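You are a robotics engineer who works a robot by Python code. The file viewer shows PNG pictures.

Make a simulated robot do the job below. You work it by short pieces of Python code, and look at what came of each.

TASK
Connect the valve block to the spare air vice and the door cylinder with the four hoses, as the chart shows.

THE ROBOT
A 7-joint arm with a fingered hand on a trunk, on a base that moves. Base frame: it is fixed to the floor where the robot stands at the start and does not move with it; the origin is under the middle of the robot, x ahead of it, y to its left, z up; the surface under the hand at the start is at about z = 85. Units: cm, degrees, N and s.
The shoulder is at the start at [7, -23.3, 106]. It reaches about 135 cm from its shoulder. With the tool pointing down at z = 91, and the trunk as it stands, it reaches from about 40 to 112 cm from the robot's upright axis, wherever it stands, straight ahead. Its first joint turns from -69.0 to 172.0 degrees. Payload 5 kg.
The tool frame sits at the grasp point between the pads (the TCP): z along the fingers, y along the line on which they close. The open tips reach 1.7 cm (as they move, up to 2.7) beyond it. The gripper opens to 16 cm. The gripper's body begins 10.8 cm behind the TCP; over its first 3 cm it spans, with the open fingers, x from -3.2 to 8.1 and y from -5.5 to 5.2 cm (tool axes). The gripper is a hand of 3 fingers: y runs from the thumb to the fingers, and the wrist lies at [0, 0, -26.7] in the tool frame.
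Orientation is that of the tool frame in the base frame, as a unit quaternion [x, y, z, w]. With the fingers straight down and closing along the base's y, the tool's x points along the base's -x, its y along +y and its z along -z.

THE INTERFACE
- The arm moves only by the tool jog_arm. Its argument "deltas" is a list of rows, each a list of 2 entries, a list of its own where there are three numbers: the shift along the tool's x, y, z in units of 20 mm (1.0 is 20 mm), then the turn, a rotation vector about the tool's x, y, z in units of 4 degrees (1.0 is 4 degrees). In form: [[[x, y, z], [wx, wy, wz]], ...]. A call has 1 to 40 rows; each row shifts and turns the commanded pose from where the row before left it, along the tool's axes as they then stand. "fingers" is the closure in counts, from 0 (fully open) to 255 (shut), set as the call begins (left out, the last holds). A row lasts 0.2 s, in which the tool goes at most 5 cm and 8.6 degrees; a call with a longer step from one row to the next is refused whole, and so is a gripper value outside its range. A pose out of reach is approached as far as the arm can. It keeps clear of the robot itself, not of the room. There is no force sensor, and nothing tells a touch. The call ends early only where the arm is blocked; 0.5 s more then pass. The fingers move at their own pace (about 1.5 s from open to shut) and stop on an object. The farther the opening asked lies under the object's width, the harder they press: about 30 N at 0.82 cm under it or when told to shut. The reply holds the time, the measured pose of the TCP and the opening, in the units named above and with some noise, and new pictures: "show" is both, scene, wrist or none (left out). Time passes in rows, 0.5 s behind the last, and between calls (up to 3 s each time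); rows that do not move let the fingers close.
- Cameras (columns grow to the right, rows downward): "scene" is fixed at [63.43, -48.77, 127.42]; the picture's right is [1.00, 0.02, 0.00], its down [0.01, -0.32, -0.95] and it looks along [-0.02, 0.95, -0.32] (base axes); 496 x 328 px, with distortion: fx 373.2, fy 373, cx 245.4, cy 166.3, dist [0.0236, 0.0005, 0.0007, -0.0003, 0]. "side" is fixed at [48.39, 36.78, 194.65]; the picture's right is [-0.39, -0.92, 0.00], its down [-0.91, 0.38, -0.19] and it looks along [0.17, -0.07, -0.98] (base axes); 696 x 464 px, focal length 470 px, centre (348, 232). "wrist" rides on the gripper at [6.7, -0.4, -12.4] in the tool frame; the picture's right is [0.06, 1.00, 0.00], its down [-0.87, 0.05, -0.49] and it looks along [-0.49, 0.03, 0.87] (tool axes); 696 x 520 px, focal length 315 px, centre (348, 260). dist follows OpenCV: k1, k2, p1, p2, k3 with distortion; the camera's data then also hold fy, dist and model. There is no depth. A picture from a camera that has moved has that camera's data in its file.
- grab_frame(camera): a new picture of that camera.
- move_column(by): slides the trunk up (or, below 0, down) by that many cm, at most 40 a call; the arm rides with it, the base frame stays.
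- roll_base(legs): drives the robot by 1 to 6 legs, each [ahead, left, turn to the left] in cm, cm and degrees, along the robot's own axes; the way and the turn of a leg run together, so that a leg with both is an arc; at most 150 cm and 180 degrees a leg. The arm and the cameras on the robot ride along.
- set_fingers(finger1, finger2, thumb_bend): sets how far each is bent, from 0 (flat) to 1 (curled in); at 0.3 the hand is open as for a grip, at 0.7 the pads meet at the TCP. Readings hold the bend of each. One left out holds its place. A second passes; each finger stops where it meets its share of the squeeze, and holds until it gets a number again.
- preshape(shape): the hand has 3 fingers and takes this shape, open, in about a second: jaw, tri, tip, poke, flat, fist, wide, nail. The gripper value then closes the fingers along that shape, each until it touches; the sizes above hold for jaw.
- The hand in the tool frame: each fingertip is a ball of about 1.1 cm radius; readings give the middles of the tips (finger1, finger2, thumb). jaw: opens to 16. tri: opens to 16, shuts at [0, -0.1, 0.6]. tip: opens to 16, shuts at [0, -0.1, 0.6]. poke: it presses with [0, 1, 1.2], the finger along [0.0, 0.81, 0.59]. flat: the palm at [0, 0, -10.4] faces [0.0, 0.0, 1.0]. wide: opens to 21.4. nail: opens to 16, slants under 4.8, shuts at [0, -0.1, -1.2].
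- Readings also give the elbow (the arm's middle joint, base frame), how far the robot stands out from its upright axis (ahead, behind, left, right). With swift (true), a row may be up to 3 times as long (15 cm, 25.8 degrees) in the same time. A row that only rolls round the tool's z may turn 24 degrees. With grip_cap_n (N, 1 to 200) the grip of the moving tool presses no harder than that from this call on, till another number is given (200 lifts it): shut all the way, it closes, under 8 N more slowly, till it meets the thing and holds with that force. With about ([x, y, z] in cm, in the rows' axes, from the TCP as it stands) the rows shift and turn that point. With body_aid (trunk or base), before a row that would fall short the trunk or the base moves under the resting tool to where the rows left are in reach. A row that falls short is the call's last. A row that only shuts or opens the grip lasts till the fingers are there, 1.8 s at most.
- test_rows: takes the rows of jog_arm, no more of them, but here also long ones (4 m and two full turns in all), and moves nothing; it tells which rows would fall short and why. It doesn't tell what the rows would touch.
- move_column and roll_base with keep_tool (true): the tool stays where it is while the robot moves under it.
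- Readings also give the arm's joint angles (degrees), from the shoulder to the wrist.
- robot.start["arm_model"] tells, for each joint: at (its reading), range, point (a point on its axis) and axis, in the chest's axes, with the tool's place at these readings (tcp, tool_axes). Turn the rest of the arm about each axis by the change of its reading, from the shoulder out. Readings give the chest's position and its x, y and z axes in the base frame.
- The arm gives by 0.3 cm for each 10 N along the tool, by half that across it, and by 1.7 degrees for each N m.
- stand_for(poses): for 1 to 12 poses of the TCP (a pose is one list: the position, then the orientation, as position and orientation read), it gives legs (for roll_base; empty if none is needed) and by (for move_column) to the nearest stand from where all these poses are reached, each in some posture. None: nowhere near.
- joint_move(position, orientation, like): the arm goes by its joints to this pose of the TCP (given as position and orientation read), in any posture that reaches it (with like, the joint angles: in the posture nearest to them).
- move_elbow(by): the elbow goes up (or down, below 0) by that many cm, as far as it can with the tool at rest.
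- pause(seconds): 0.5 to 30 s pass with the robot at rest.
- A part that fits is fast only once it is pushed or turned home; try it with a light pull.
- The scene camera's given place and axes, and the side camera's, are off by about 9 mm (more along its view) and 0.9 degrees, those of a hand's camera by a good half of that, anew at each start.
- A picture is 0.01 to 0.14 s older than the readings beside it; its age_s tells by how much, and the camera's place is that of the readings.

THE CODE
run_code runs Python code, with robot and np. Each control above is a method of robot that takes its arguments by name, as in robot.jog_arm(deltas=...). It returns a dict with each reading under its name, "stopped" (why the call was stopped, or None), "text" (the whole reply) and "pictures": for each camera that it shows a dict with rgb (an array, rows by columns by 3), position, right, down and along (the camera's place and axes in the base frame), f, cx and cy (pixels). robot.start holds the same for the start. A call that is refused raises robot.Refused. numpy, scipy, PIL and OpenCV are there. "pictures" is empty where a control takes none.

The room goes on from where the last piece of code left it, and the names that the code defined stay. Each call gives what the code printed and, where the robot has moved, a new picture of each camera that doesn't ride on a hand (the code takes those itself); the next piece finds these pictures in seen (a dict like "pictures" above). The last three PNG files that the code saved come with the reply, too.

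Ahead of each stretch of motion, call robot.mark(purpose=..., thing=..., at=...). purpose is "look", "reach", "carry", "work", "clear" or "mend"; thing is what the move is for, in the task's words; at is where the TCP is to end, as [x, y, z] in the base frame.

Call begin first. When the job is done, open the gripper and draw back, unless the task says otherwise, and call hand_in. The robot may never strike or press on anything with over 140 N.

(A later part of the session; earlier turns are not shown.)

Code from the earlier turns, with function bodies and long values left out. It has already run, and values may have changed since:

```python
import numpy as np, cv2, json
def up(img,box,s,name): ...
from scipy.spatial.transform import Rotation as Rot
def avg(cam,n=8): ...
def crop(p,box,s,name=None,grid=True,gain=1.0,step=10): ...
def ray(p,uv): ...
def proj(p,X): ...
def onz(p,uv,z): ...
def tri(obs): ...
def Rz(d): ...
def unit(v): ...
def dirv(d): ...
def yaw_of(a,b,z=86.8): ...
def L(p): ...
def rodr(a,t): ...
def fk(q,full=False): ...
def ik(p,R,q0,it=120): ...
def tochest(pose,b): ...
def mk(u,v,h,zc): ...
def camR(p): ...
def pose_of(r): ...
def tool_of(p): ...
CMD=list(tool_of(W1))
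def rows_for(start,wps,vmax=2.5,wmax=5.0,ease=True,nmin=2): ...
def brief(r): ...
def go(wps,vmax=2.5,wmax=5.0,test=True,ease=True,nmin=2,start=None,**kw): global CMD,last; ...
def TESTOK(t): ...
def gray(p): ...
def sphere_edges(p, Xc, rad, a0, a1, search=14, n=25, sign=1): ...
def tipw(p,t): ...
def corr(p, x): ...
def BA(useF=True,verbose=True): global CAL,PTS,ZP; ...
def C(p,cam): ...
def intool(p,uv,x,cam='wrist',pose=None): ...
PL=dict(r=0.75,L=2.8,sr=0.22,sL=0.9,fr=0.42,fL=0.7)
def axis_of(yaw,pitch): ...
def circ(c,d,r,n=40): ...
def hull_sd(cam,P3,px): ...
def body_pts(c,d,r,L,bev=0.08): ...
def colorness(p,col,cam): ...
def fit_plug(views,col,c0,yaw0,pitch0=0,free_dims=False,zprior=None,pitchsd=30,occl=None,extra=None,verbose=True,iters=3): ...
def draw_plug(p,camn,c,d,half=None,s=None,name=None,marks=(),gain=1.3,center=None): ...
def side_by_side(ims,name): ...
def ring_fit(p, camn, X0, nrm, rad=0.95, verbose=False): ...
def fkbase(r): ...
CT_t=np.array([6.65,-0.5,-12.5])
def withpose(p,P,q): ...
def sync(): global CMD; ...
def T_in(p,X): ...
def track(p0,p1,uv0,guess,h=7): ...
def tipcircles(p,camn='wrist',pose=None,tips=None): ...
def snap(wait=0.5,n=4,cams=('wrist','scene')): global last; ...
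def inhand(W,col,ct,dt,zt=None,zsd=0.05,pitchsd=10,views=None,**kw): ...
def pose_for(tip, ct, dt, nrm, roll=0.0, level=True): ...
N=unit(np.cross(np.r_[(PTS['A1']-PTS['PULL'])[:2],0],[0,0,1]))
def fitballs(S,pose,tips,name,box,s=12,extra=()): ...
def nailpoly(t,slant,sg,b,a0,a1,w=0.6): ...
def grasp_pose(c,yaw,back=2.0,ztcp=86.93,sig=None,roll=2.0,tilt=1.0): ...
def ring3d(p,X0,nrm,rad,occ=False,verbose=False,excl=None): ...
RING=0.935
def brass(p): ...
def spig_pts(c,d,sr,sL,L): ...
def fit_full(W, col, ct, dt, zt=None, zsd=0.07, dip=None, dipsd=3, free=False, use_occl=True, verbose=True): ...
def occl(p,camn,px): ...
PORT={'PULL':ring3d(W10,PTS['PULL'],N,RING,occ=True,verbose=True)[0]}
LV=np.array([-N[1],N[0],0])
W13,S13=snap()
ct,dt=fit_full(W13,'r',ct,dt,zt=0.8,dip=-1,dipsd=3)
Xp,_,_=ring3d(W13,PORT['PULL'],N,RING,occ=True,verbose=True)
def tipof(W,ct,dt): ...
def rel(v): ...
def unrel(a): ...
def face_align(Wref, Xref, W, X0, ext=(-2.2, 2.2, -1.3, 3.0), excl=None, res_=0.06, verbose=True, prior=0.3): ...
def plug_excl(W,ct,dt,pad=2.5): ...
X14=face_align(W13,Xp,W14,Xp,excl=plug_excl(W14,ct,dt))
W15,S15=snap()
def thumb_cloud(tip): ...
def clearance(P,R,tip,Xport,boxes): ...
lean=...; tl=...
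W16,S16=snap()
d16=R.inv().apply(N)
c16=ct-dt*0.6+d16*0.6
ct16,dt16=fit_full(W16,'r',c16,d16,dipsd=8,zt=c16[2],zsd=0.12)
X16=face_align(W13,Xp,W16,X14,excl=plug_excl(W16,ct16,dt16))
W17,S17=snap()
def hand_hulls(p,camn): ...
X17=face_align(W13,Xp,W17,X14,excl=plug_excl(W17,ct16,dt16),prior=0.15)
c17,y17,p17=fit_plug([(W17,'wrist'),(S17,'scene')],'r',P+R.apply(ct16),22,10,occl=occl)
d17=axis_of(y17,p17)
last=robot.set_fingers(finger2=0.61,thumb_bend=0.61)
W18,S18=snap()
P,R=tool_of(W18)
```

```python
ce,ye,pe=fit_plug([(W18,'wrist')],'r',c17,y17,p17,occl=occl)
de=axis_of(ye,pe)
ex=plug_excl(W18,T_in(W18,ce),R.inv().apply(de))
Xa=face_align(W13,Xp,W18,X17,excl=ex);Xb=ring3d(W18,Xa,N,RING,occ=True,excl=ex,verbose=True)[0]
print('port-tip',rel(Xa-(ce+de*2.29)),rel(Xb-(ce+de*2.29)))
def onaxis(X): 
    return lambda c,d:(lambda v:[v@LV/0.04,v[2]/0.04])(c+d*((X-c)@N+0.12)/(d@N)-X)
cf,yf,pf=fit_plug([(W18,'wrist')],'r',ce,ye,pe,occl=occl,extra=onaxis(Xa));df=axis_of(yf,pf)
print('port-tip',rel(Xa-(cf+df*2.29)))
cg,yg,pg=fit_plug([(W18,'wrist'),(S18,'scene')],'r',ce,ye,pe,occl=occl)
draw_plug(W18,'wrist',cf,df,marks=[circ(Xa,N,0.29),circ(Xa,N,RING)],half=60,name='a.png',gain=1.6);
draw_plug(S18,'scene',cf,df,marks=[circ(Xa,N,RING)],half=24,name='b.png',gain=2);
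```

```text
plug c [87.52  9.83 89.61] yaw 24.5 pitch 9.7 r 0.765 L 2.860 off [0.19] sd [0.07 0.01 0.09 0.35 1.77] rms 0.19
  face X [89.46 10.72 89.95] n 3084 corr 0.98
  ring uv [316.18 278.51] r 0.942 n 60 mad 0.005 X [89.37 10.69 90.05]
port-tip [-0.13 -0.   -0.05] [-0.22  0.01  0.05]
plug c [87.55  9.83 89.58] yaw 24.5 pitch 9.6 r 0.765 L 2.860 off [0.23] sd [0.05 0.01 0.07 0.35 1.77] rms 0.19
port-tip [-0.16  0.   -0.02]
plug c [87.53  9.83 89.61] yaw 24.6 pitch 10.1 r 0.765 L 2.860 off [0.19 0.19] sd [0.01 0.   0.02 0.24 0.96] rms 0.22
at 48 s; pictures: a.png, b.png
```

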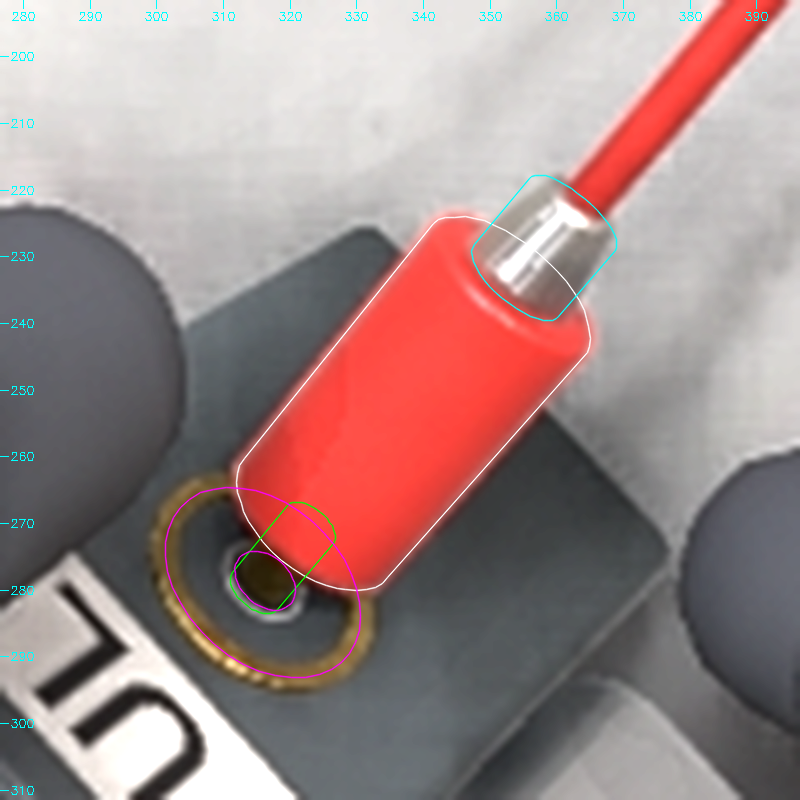

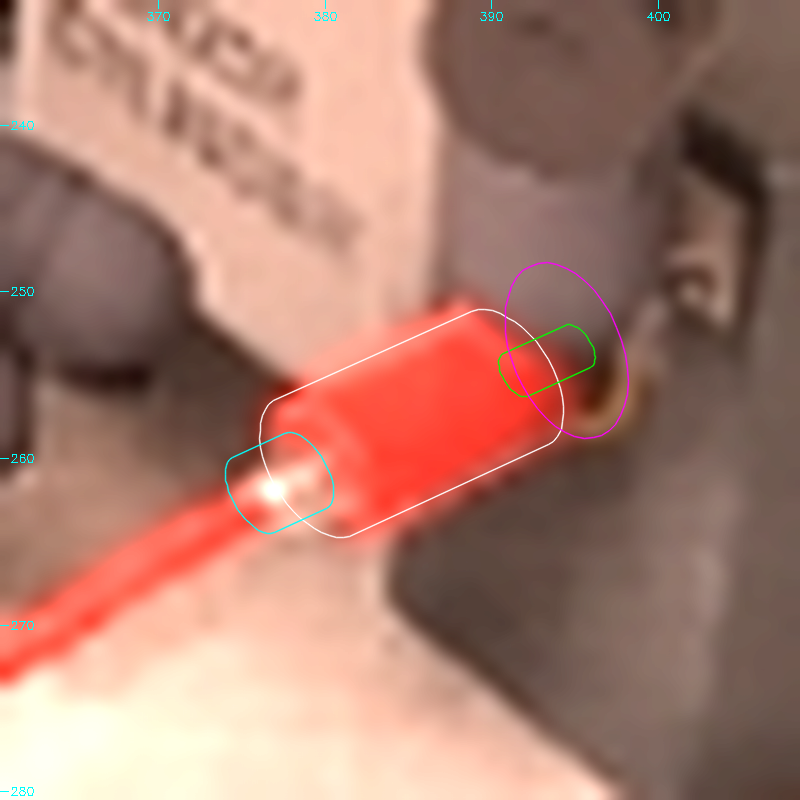

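```python
VT=np.array([-0.78,0.0,0.55])
sync();P,R=CMD
Vw=cf-df*(PL['L']/2+1.2)
tgt=Vw-R.apply(VT);print(rel(tgt-P))
robot.mark(purpose='work',thing='red hose plug into CYLINDER PULL',at=[float(v) for v in tgt+1.2*N+[0,0,0.8]])
r=go([(tgt,R)],vmax=0.7)
last=robot.set_fingers(finger2=0.688,thumb_bend=0.682)
W19,S19=snap();brief(last)
def measure_in_port(W,col,c0,d0,Wref,Xref,X0,verbose=True,**kw):
    P,R=tool_of(W)
    X=face_align(Wref,Xref,W,X0,excl=plug_excl(W,T_in(W,c0),R.inv().apply(d0),pad=5),verbose=verbose,**kw)
    c,y,p=fit_plug([(W,'wrist')],col,c0+X-X0,np.degrees(np.arctan2(d0[1],d0[0])),np.degrees(np.arcsin(d0[2])),occl=occl,extra=onaxis(X),verbose=verbose,pitchsd=10);d=axis_of(y,p)
    print('  gap body-face %.2f  yaw off %.1f pitch %.1f'%((X-(c+d*PL['L']/2))@N,y-np.degrees(np.arctan2(N[1],N[0])),p))
    return X,c,d
W18['excl']=ex
X19,c19,d19=measure_in_port(W19,'r',cf,df,W18,Xa,Xa)
P,R=tool_of(W19)
for t in W19['tips'][1:]:
    v=P+R.apply(t)-c19;print('tip along',round(v@d19,2),'off axis',rel(v-d19*(v@d19)))
draw_plug(W19,'wrist',c19,d19,marks=[circ(X19,N,0.29),circ(X19,N,RING)],half=80,name='a.png',gain=1.6);
draw_plug(S19,'scene',c19,d19,marks=[circ(X19,N,RING)],half=34,name='b.png',gain=2);
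```

```text
[-1.67 -0.92 -1.98]
t 49.5 pos [84.66, 8.3, 89.83] w 5.3 bend [0.57, 0.61, 0.61] tips [[1.5, 3.62, 0.62], [-1.48, 2.79, 0.68], [0.08, -2.96, 0.5]] q [104.9, 40.2, -130.6, 105.1, -69.5, -23.9, 21.8] stopped None
   err [0.12 0.03 0.18] [0. 0. 0.]
t 50.9 pos [84.66, 8.29, 89.83] w 3.96 bend [0.57, 0.68, 0.68] tips [[1.5, 3.62, 0.62], [-1.52, 1.52, 0.69], [0.0, -1.63, 0.45]] q [104.9, 40.3, -130.6, 105.1, -69.5, -23.9, 21.7] stopped None
  face X [89.46 10.72 90.14] n 2874 corr 0.98
plug c [88.1  10.07 89.17] yaw 25.3 pitch 30.0 r 0.765 L 2.860 off [0.] sd [0.06 0.02 0.06 0.36 2.46] rms 0.56
  gap body-face 0.27  yaw off 4.6 pitch 30.0
tip along -3.04 off axis [-0.58  1.42  0.8 ]
tip along -2.08 off axis [-1.09 -1.64  2.11]
at 51 s; pictures: scene, side, a.png, b.png
```

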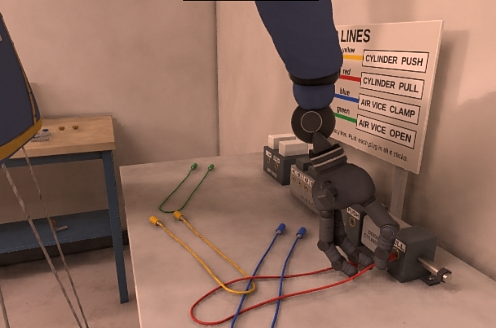

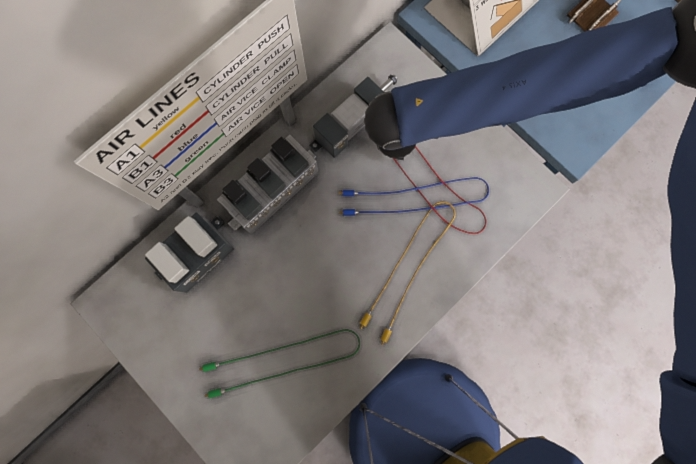

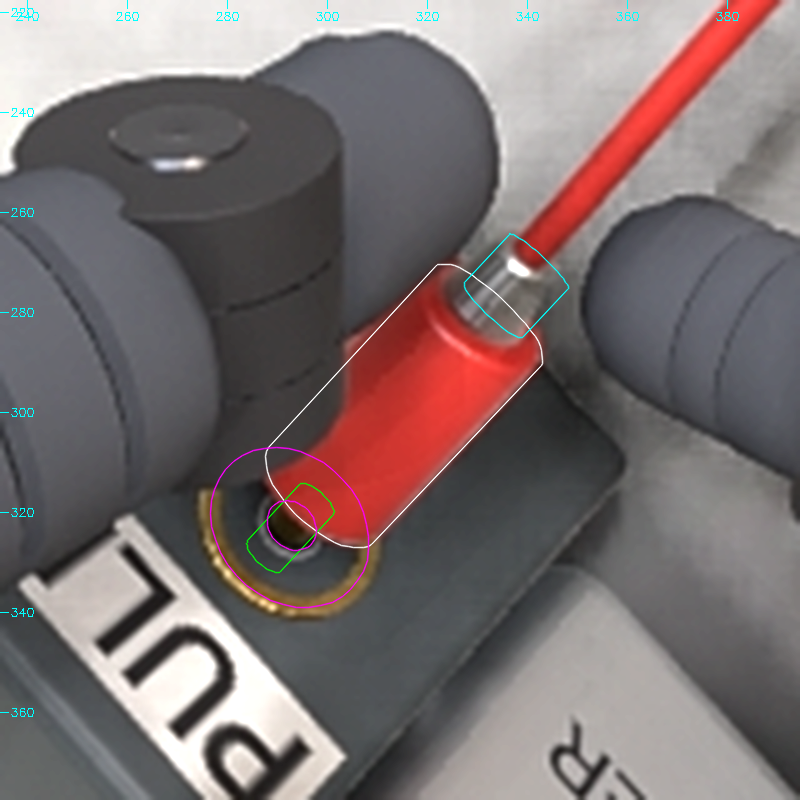

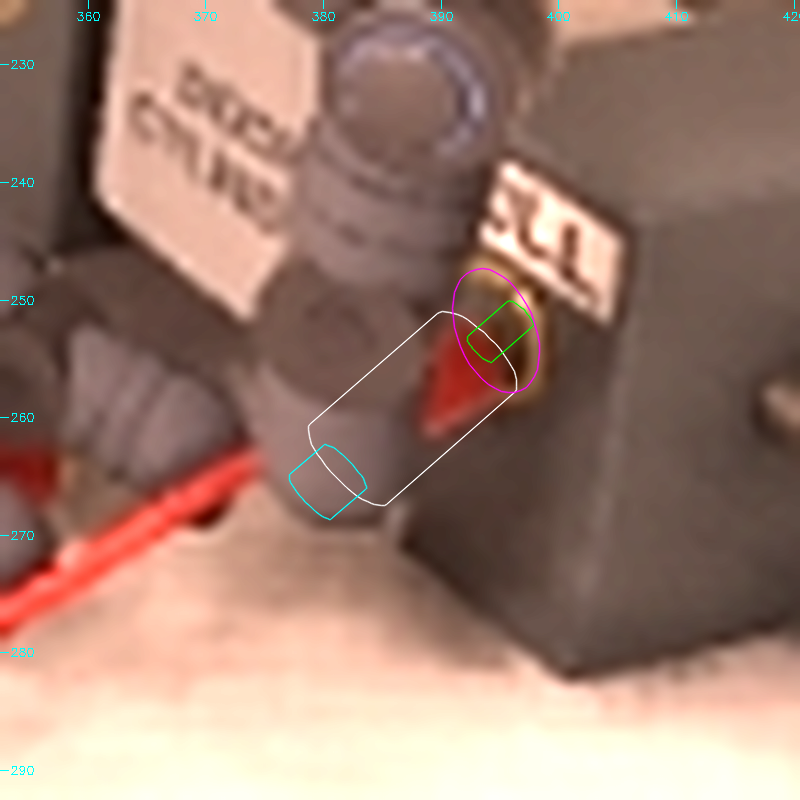

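```python
c19=cf+X19-Xa;d19=df
def tips_rel(W,c,d):
    P,R=tool_of(W);zt=unit(R.apply([0,0,-1])-d*(d@R.apply([0,0,-1])));st=np.cross(zt,d)
    for t in W['tips'][1:]:
        v=P+R.apply(t)-c;print('   tip: along %.2f side %.2f up %.2f'%(v@d,v@st,v@zt))
tips_rel(W19,c19,d19)
last=robot.set_fingers(finger2=0.70,thumb_bend=0.70)
W20,S20=snap();brief(last)
X20=face_align(W18,Xa,W20,X19,excl=plug_excl(W20,T_in(W20,c19),R.inv().apply(d19),pad=5))
c20=cf+X20-Xa;tips_rel(W20,c20,df)
draw_plug(W20,'wrist',c20,df,marks=[circ(X20,N,0.29),circ(X20,N,RING)]+tipcircles(W20),half=80,name='a.png',gain=1.6);
```

```text
tip: along -2.71 side 1.66 up -0.20
   tip: along -2.30 side -1.81 up 0.08
t 52.3 pos [84.66, 8.29, 89.83] w 3.58 bend [0.57, 0.7, 0.7] tips [[1.5, 3.62, 0.62], [-1.47, 1.08, 0.67], [0.02, -1.15, 0.53]] q [104.9, 40.3, -130.6, 105.1, -69.5, -23.9, 21.7] stopped None
  face X [89.47 10.72 90.14] n 2654 corr 0.99
   tip: along -2.52 side 1.26 up -0.16
   tip: along -2.57 side -1.42 up -0.02
at 52 s; pictures: scene, side, a.png
```

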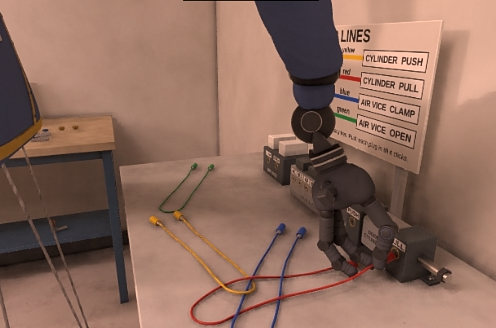

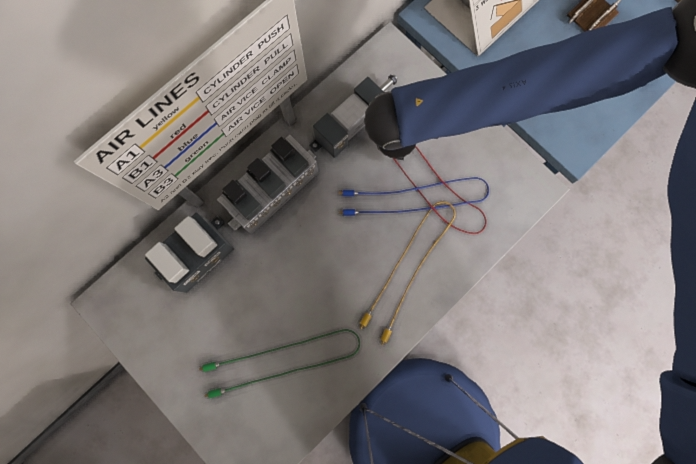

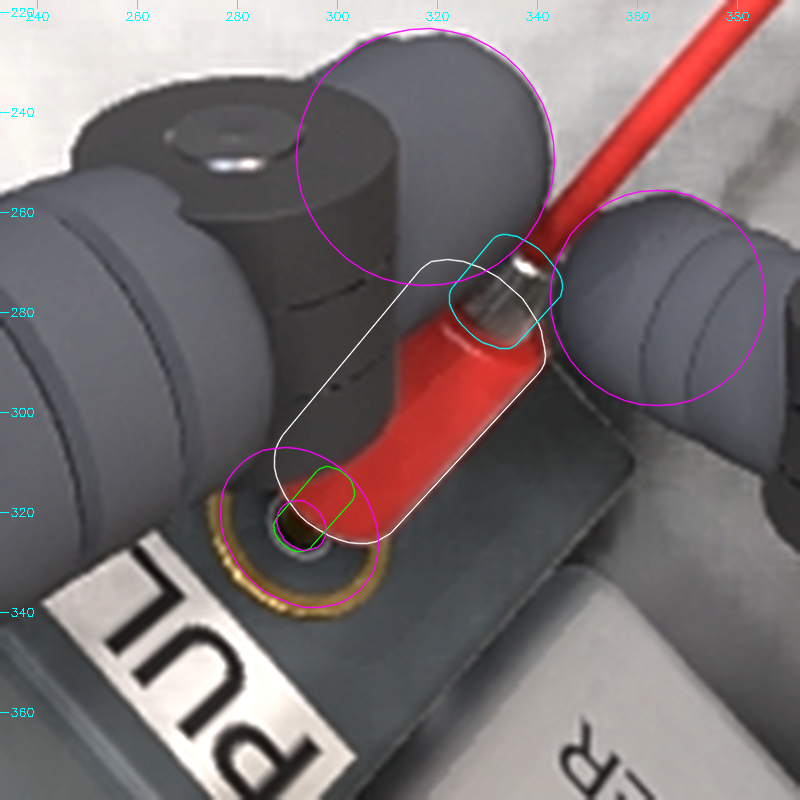

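```python
P,R=tool_of(W20);Vnow=P+R.apply(VT);print('V rel port',rel(Vnow-X20))
V1_=Vnow+df*0.38;dist=np.linalg.norm(V1_-X20);V2_=X20-N*(dist-0.1)
r=go([(CMD[0]+V1_-Vnow,CMD[1]),(CMD[0]+V2_-Vnow,CMD[1])],vmax=0.3,ease=False)
W21,S21=snap();brief(last)
c0=X20-N*(0.6+1.43)
X21=face_align(W18,Xa,W21,X20,excl=plug_excl(W21,T_in(W21,c0),R.inv().apply(N),pad=6));c0=c0+X21-X20
P,R=tool_of(W21);print('V rel port',rel(P+R.apply(VT)-X21))
draw_plug(W21,'wrist',c0,N,marks=[circ(X21,N,0.29),circ(X21,N,RING)]+tipcircles(W21),half=70,name='a.png',gain=1.8);
side_by_side([crop(S20,(360,225,420,285),14,gain=2),crop(S21,(360,225,420,285),14,gain=2)],'b.png')
```

```text
V rel port [-4.57 -0.35 -0.81]
t 53.4 pos [84.69, 8.67, 90.44] w 3.58 bend [0.57, 0.7, 0.7] tips [[1.5, 3.62, 0.62], [-1.47, 1.08, 0.67], [0.02, -1.15, 0.53]] q [105.3, 40.0, -130.2, 105.2, -70.1, -23.4, 22.0] stopped None
   err [-0.09 -0.07 -0.01] [0. 0. 0.]
t 53.9 pos [84.72, 8.69, 90.46] w 3.58 bend [0.57, 0.7, 0.7] tips [[1.5, 3.62, 0.62], [-1.47, 1.08, 0.67], [0.02, -1.15, 0.53]] q [105.3, 40.0, -130.2, 105.2, -70.2, -23.4, 22.0] stopped None
  face X [89.41 10.66 90.03] n 2090 corr 0.99
V rel port [-4.3   0.03 -0.07]
at 54 s; pictures: scene, side, a.png, b.png
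```

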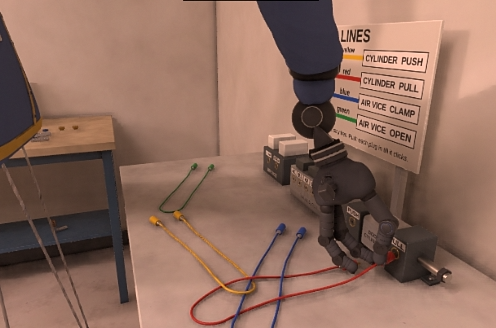

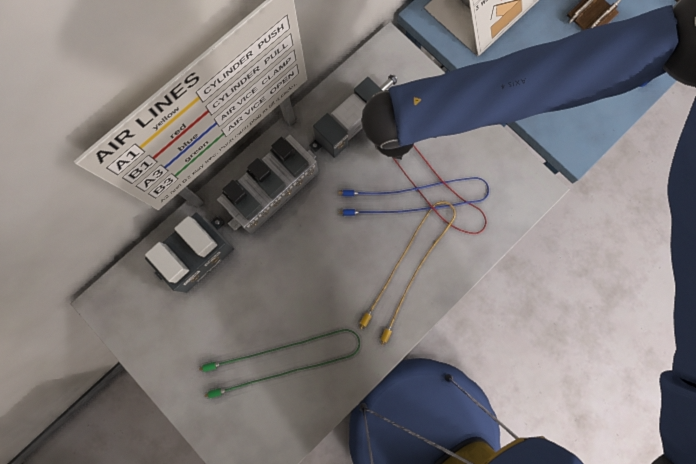

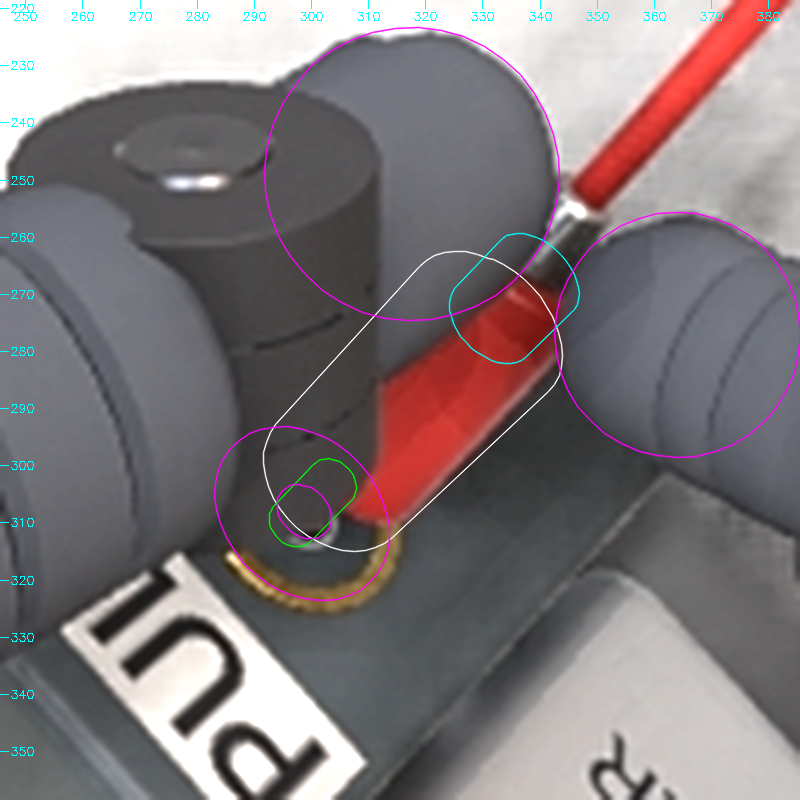

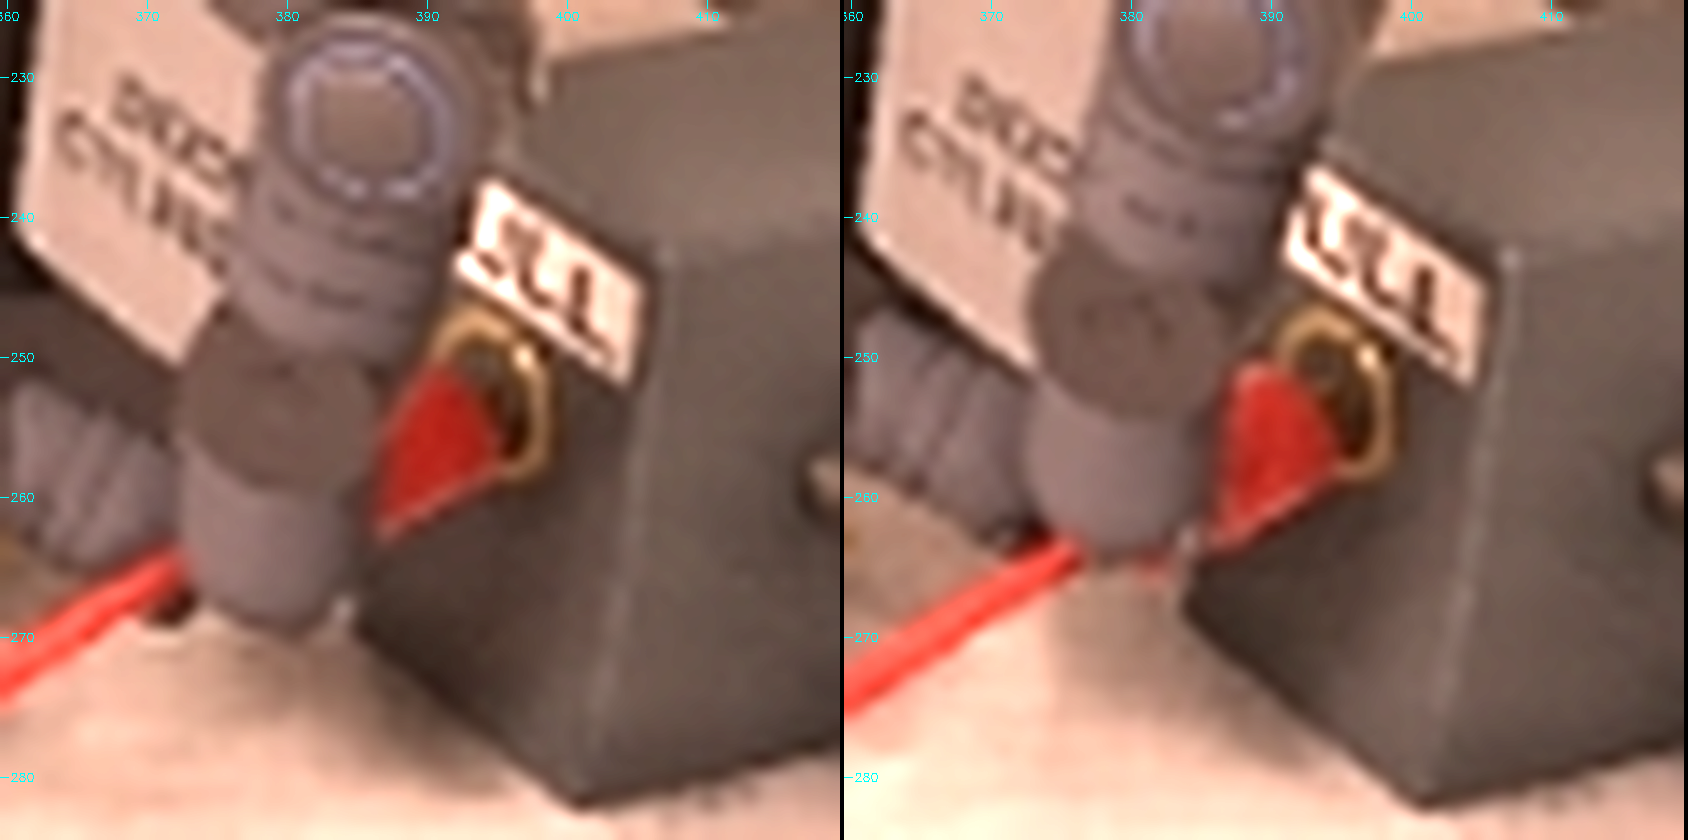

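```python
P,R=tool_of(W21);Vnow=P+R.apply(VT);cp=cf+X21-Xa
A=cp-df*(1.43+1.0)+[0,0,-0.1];B=cp-df*(1.43+0.45)+[0,0,-0.08]
print(rel(A-X21),rel(B-X21))
r=go([(CMD[0]+A-Vnow,CMD[1])],vmax=0.35,ease=False)
r=go([(CMD[0]+B-A,CMD[1])],vmax=0.2,ease=False)
W22,S22=snap();brief(last)
X22=face_align(W18,Xa,W22,X21,excl=plug_excl(W22,T_in(W22,cp),R.inv().apply(df),pad=6));c0=cf+X22-Xa
P,R=tool_of(W22);print('V rel port',rel(P+R.apply(VT)-X22));tips_rel(W22,c0,df)
draw_plug(W22,'wrist',c0,df,marks=[circ(X22,N,0.29),circ(X22,N,RING)]+tipcircles(W22),half=70,name='a.png',gain=1.8);
side_by_side([crop(S21,(360,225,420,285),14,gain=2),crop(S22,(360,225,420,285),14,gain=2)],'b.png')
```

```text
[-4.49 -0.31 -0.87] [-3.95 -0.28 -0.76]
t 54.8 pos [84.73, 8.25, 89.67] w 3.58 bend [0.57, 0.7, 0.7] tips [[1.5, 3.62, 0.62], [-1.47, 1.08, 0.67], [0.02, -1.15, 0.53]] q [105.6, 39.9, -131.4, 105.2, -69.1, -23.4, 21.9] stopped None
   err [-0.   -0.1   0.02] [ 0.01 -0.08  0.18]
t 56.0 pos [85.07, 8.42, 89.74] w 3.58 bend [0.57, 0.7, 0.7] tips [[1.5, 3.62, 0.62], [-1.53, 1.07, 0.61], [0.02, -1.15, 0.53]] q [105.5, 39.6, -131.1, 104.5, -69.1, -23.1, 21.5] stopped None
   err [-0.15 -0.15 -0.03] [-0.05  0.1  -0.03]
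t 56.5 pos [85.02, 8.41, 89.72] w 3.58 bend [0.57, 0.7, 0.7] tips [[1.5, 3.62, 0.62], [-1.51, 0.96, 0.58], [0.02, -1.15, 0.53]] q [105.5, 39.6, -131.2, 104.6, -69.1, -23.0, 21.5] stopped None
  face X [89.37 10.57 90.05] n 2443 corr 0.99
V rel port [-4.06 -0.26 -0.83]
   tip: along -1.92 side 1.28 up -0.13
   tip: along -2.06 side -1.32 up -0.09
at 56 s; pictures: scene, side, a.png, b.png
```

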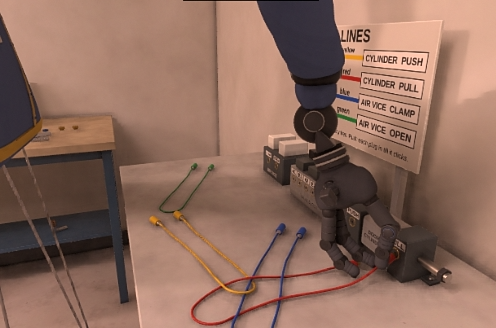

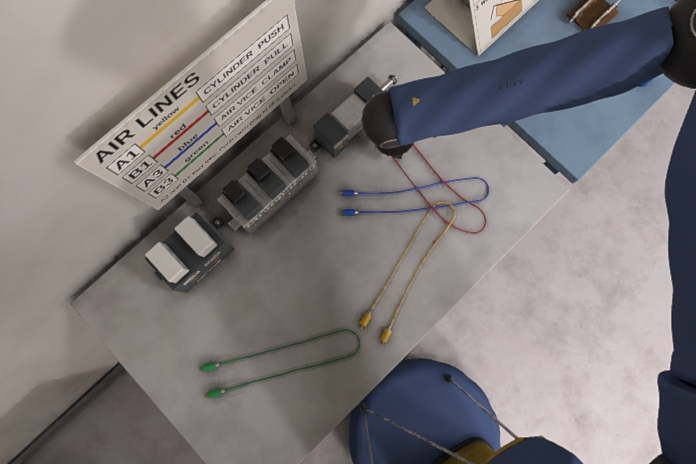

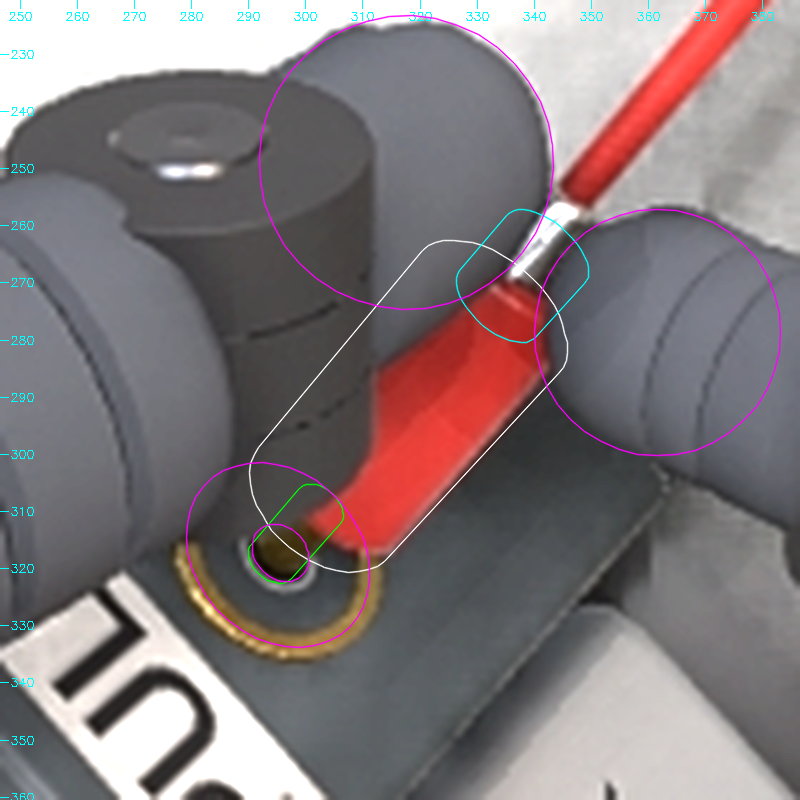

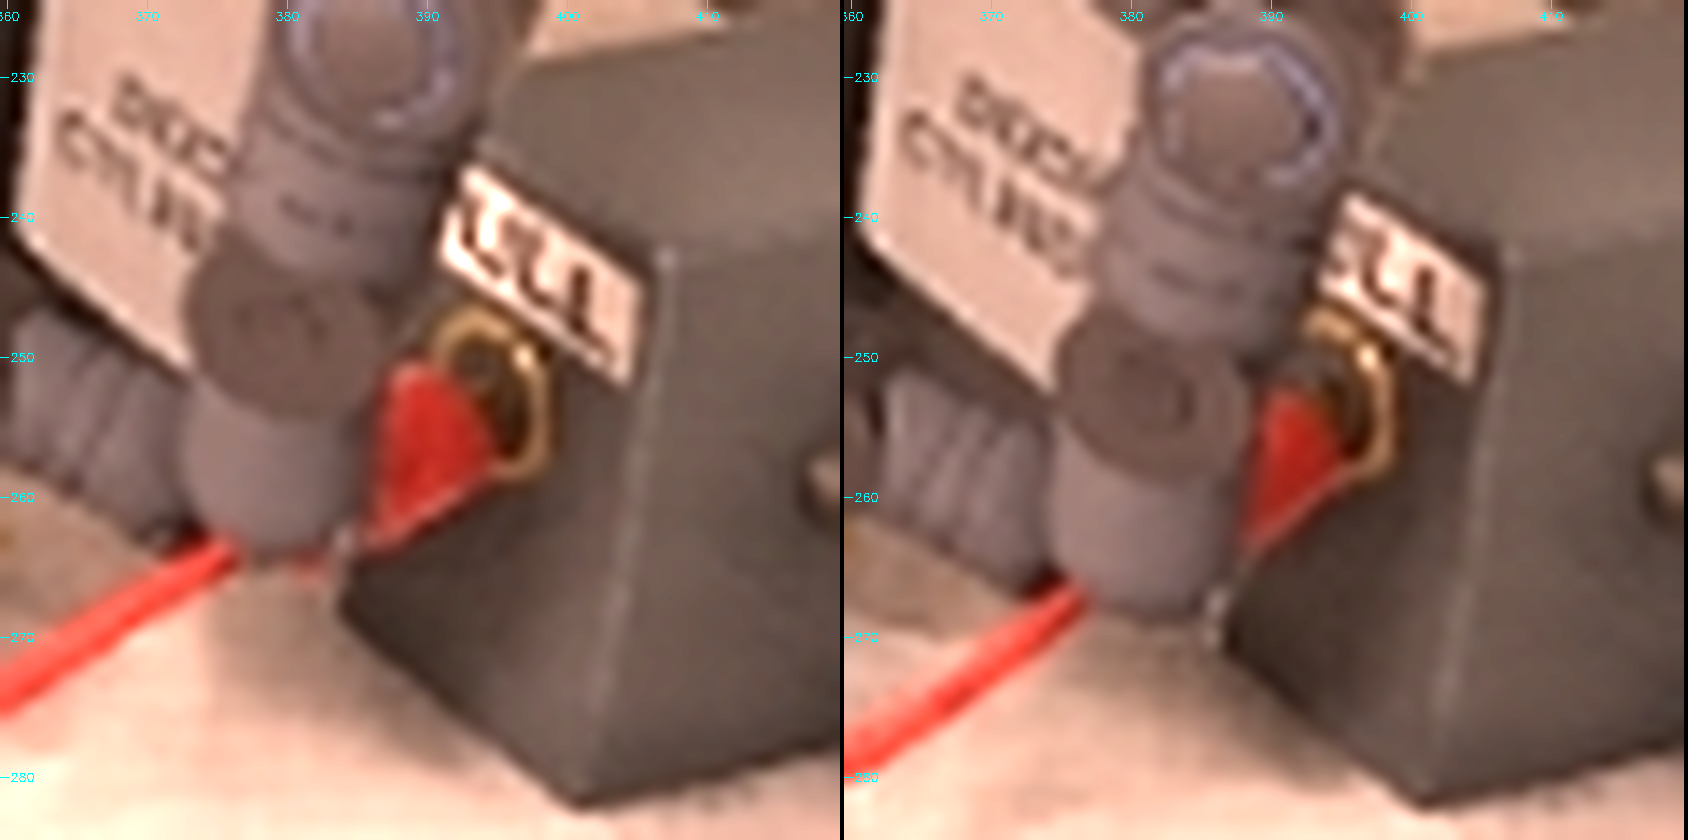

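```python
robot.mark(purpose='mend',thing='red hose plug in CYLINDER PULL',at=[float(v) for v in CMD[0]+1.2*N])
last=robot.set_fingers(finger2=0.625,thumb_bend=0.62)
W23,S23=snap();brief(last)
d0=axis_of(24,17);c0=X22-d0*2.1
X23,c23,d23=measure_in_port(W23,'r',c0,d0,W18,Xa,X22)
c23b,y_,p_=fit_plug([(W23,'wrist'),(S23,'scene')],'r',c23,24,17,occl=occl)
tips_rel(W23,c23,d23)
draw_plug(W23,'wrist',c23,d23,marks=[circ(X23,N,0.29),circ(X23,N,RING)]+tipcircles(W23),half=80,name='a.png',gain=1.8);
draw_plug(S23,'scene',c23,d23,marks=[circ(X23,N,RING)],half=30,name='b.png',gain=2);
```

```text
t 57.9 pos [85.24, 8.5, 89.85] w 5.08 bend [0.57, 0.62, 0.62] tips [[1.5, 3.62, 0.62], [-1.53, 2.68, 0.72], [0.02, -2.76, 0.49]] q [105.5, 39.6, -131.1, 104.5, -69.1, -23.1, 21.6] stopped None
  face X [89.49 10.62 90.1 ] n 3177 corr 0.99
plug c [87.57  9.74 89.37] yaw 24.2 pitch 18.1 r 0.765 L 2.860 off [0.17] sd [0.06 0.02 0.06 0.26 1.77] rms 0.19
  gap body-face 0.75  yaw off 3.5 pitch 18.1
plug c [87.63  9.76 89.3 ] yaw 24.3 pitch 19.1 r 0.765 L 2.860 off [0.24 0.35] sd [0.02 0.01 0.02 0.23 1.17] rms 0.22
   tip: along -2.77 side 2.35 up 0.37
   tip: along -0.74 side -2.93 up 0.51
at 58 s; pictures: scene, side, a.png, b.png
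```

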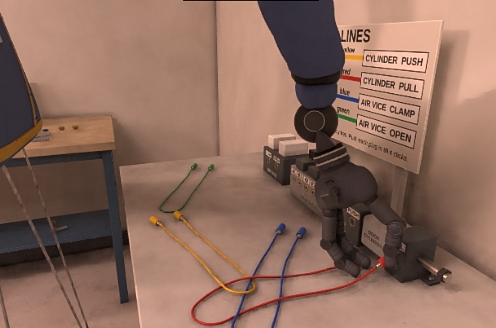

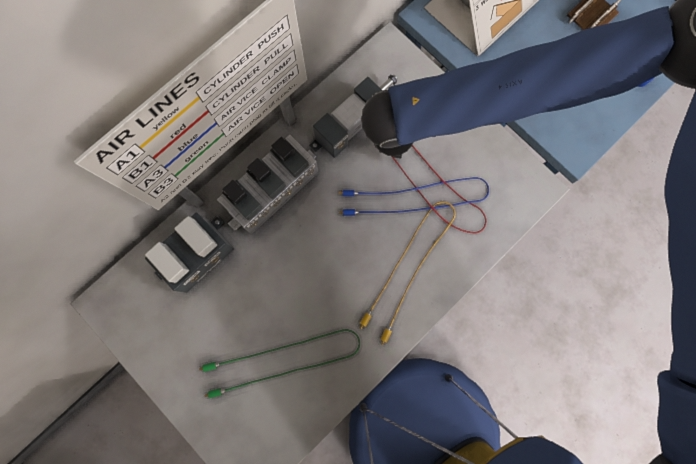

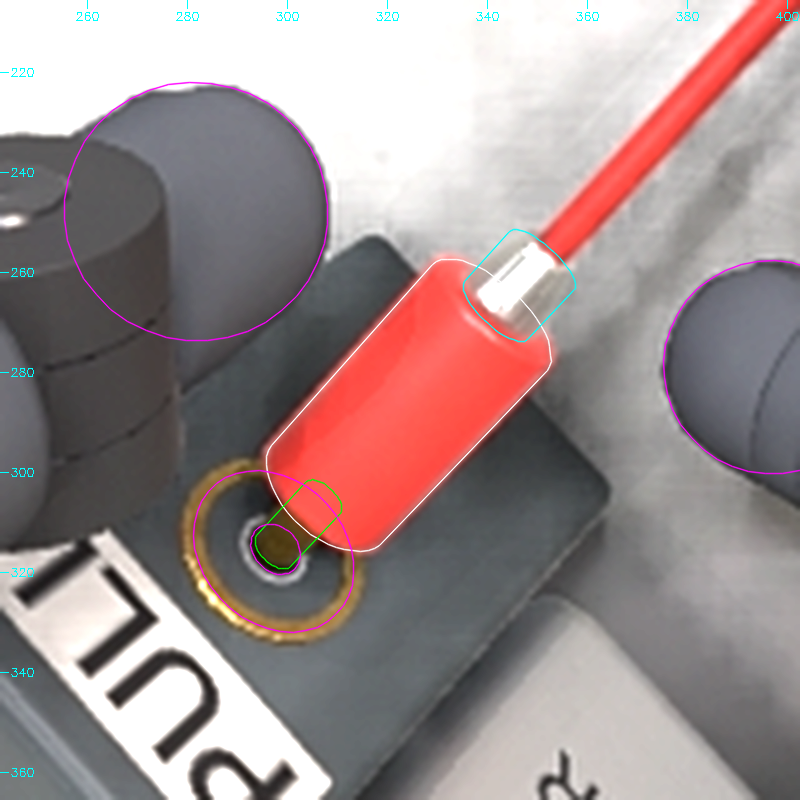

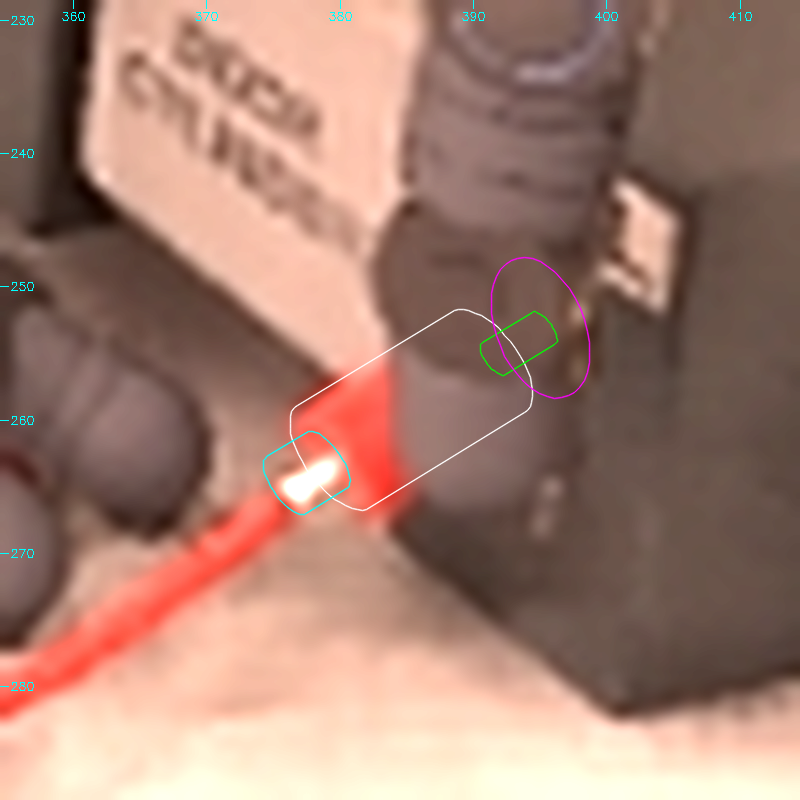

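```python
def frame_for(dt,nrm,roll):
    d=unit(dt);zt=unit(np.array([0,0,1.])-d*d[2]);A=np.array([d,np.cross(zt,d),zt]).T
    nrm=unit(nrm);z0=unit(np.array([0,0,-1.])+nrm*nrm[2]);zw=Rot.from_rotvec(-np.radians(roll)*nrm).apply(z0);B=np.array([nrm,np.cross(zw,nrm),zw]).T
    return Rot.from_matrix(B@A.T)
def pose_for(tip,ct,dt,nrm,roll=0.0):
    R=frame_for(dt,nrm,roll);return np.array(tip)-R.apply(ct+dt*(PL['L']/2+PL['sL'])),R
def dt_of(s,dp):
    s,dp=np.radians([s,dp]);return np.array([-np.cos(s)*np.cos(dp),-np.sin(s)*np.cos(dp),np.sin(dp)])
sync()
dtg=dt_of(22,11);ctg=np.array([-0.8,0,0.53])+0.65*dtg
cc=(c23+c23b)/2;dd=axis_of(24.2,18.5)
Rg=frame_for(dtg,dd,12);Pg=cc-Rg.apply(ctg)
print(rel(Pg-CMD[0]),np.degrees((Rg*CMD[1].inv()).magnitude()),'idle tip z',(Pg+Rg.apply([1.5,3.62,.62]))[2],'camera z',(Pg+Rg.apply(CT_t))[2])
print(clearance(Pg,Rg,[0,-2.76,.5],X23,[(0,3.3)]))
r=go([(Pg,Rg)],vmax=0.6,wmax=4)
W24,S24=snap();brief(last)
X24,c24,d24=measure_in_port(W24,'r',cc,dd,W18,Xa,X23)
P,R=tool_of(W24);print('plug in tool',T_in(W24,c24),'want',ctg)
tips_rel(W24,c24,d24)
draw_plug(W24,'wrist',c24,d24,marks=[circ(X24,N,0.29),circ(X24,N,RING)]+tipcircles(W24),half=80,name='a.png',gain=1.8);
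```

```text
[ 1.12  0.03 -0.57] 24.891803475258282 idle tip z 86.85770210444063 camera z 97.56489019061421
{'distal': 1.31, 'dipdisc': 1.59, 'middle': 1.98, 'pipdisc': 3.12, 'prox': 3.7}
t 60.1 pos [86.24, 9.05, 89.25] w 5.08 bend [0.57, 0.62, 0.62] tips [[1.5, 3.62, 0.62], [-1.49, 2.57, 0.8], [0.02, -2.76, 0.49]] q [99.7, 55.1, -123.2, 109.8, -49.5, -32.0, 16.4] stopped None
   err [-0.04  0.12 -0.03] [-0.27 -0.1  -0.07]
t 60.6 pos [86.21, 9.0, 89.24] w 5.08 bend [0.57, 0.62, 0.62] tips [[1.5, 3.62, 0.62], [-1.49, 2.57, 0.8], [0.02, -2.76, 0.49]] q [99.7, 55.2, -123.3, 109.9, -49.4, -32.0, 16.3] stopped None
  face X [89.43 10.68 90.04] n 3056 corr 0.96
plug c [87.63  9.86 89.12] yaw 24.5 pitch 25.5 r 0.765 L 2.860 off [0.42] sd [0.05 0.03 0.04 0.19 1.25] rms 0.27
  gap body-face 0.68  yaw off 3.8 pitch 25.5
plug in tool [-1.41 -0.22  0.86] want [-1.39 -0.24  0.65]
   tip: along -1.03 side 2.59 up -0.01
   tip: along -0.33 side -2.90 up 0.35
at 61 s; pictures: scene, side, a.png
```

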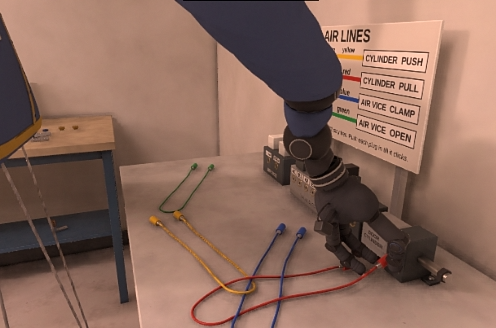

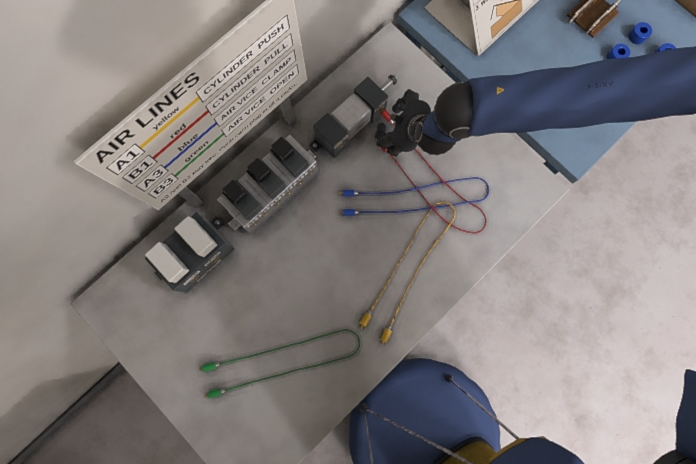

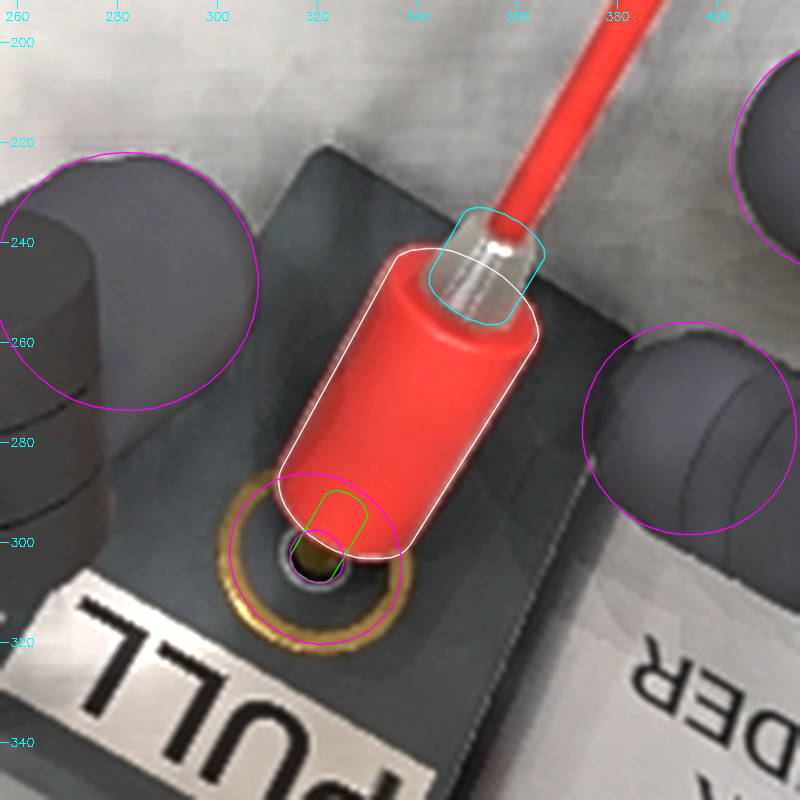

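```python
c24b,y_,p_=fit_plug([(W24,'wrist'),(S24,'scene')],'r',c24,24,20,occl=occl);d24b=axis_of(y_,p_)
tips_rel(W24,c24b,d24b);print(T_in(W24,c24b))
side_by_side([crop(S23,(360,235,410,285),16,gain=2,step=5),crop(S24,(360,235,410,285),16,gain=2,step=5)],'b.png')
draw_plug(W24,'wrist',cc+X24-X23,dd,half=60,name='a.png',gain=1.8);
```

```text
plug c [87.51  9.79 89.21] yaw 24.5 pitch 25.2 r 0.765 L 2.860 off [0.25 0.22] sd [0.03 0.01 0.02 0.19 0.82] rms 0.28
   tip: along -0.93 side 2.63 up -0.16
   tip: along -0.25 side -2.87 up 0.21
[-1.32 -0.22  0.72]
at 61 s; pictures: b.png, a.png
```

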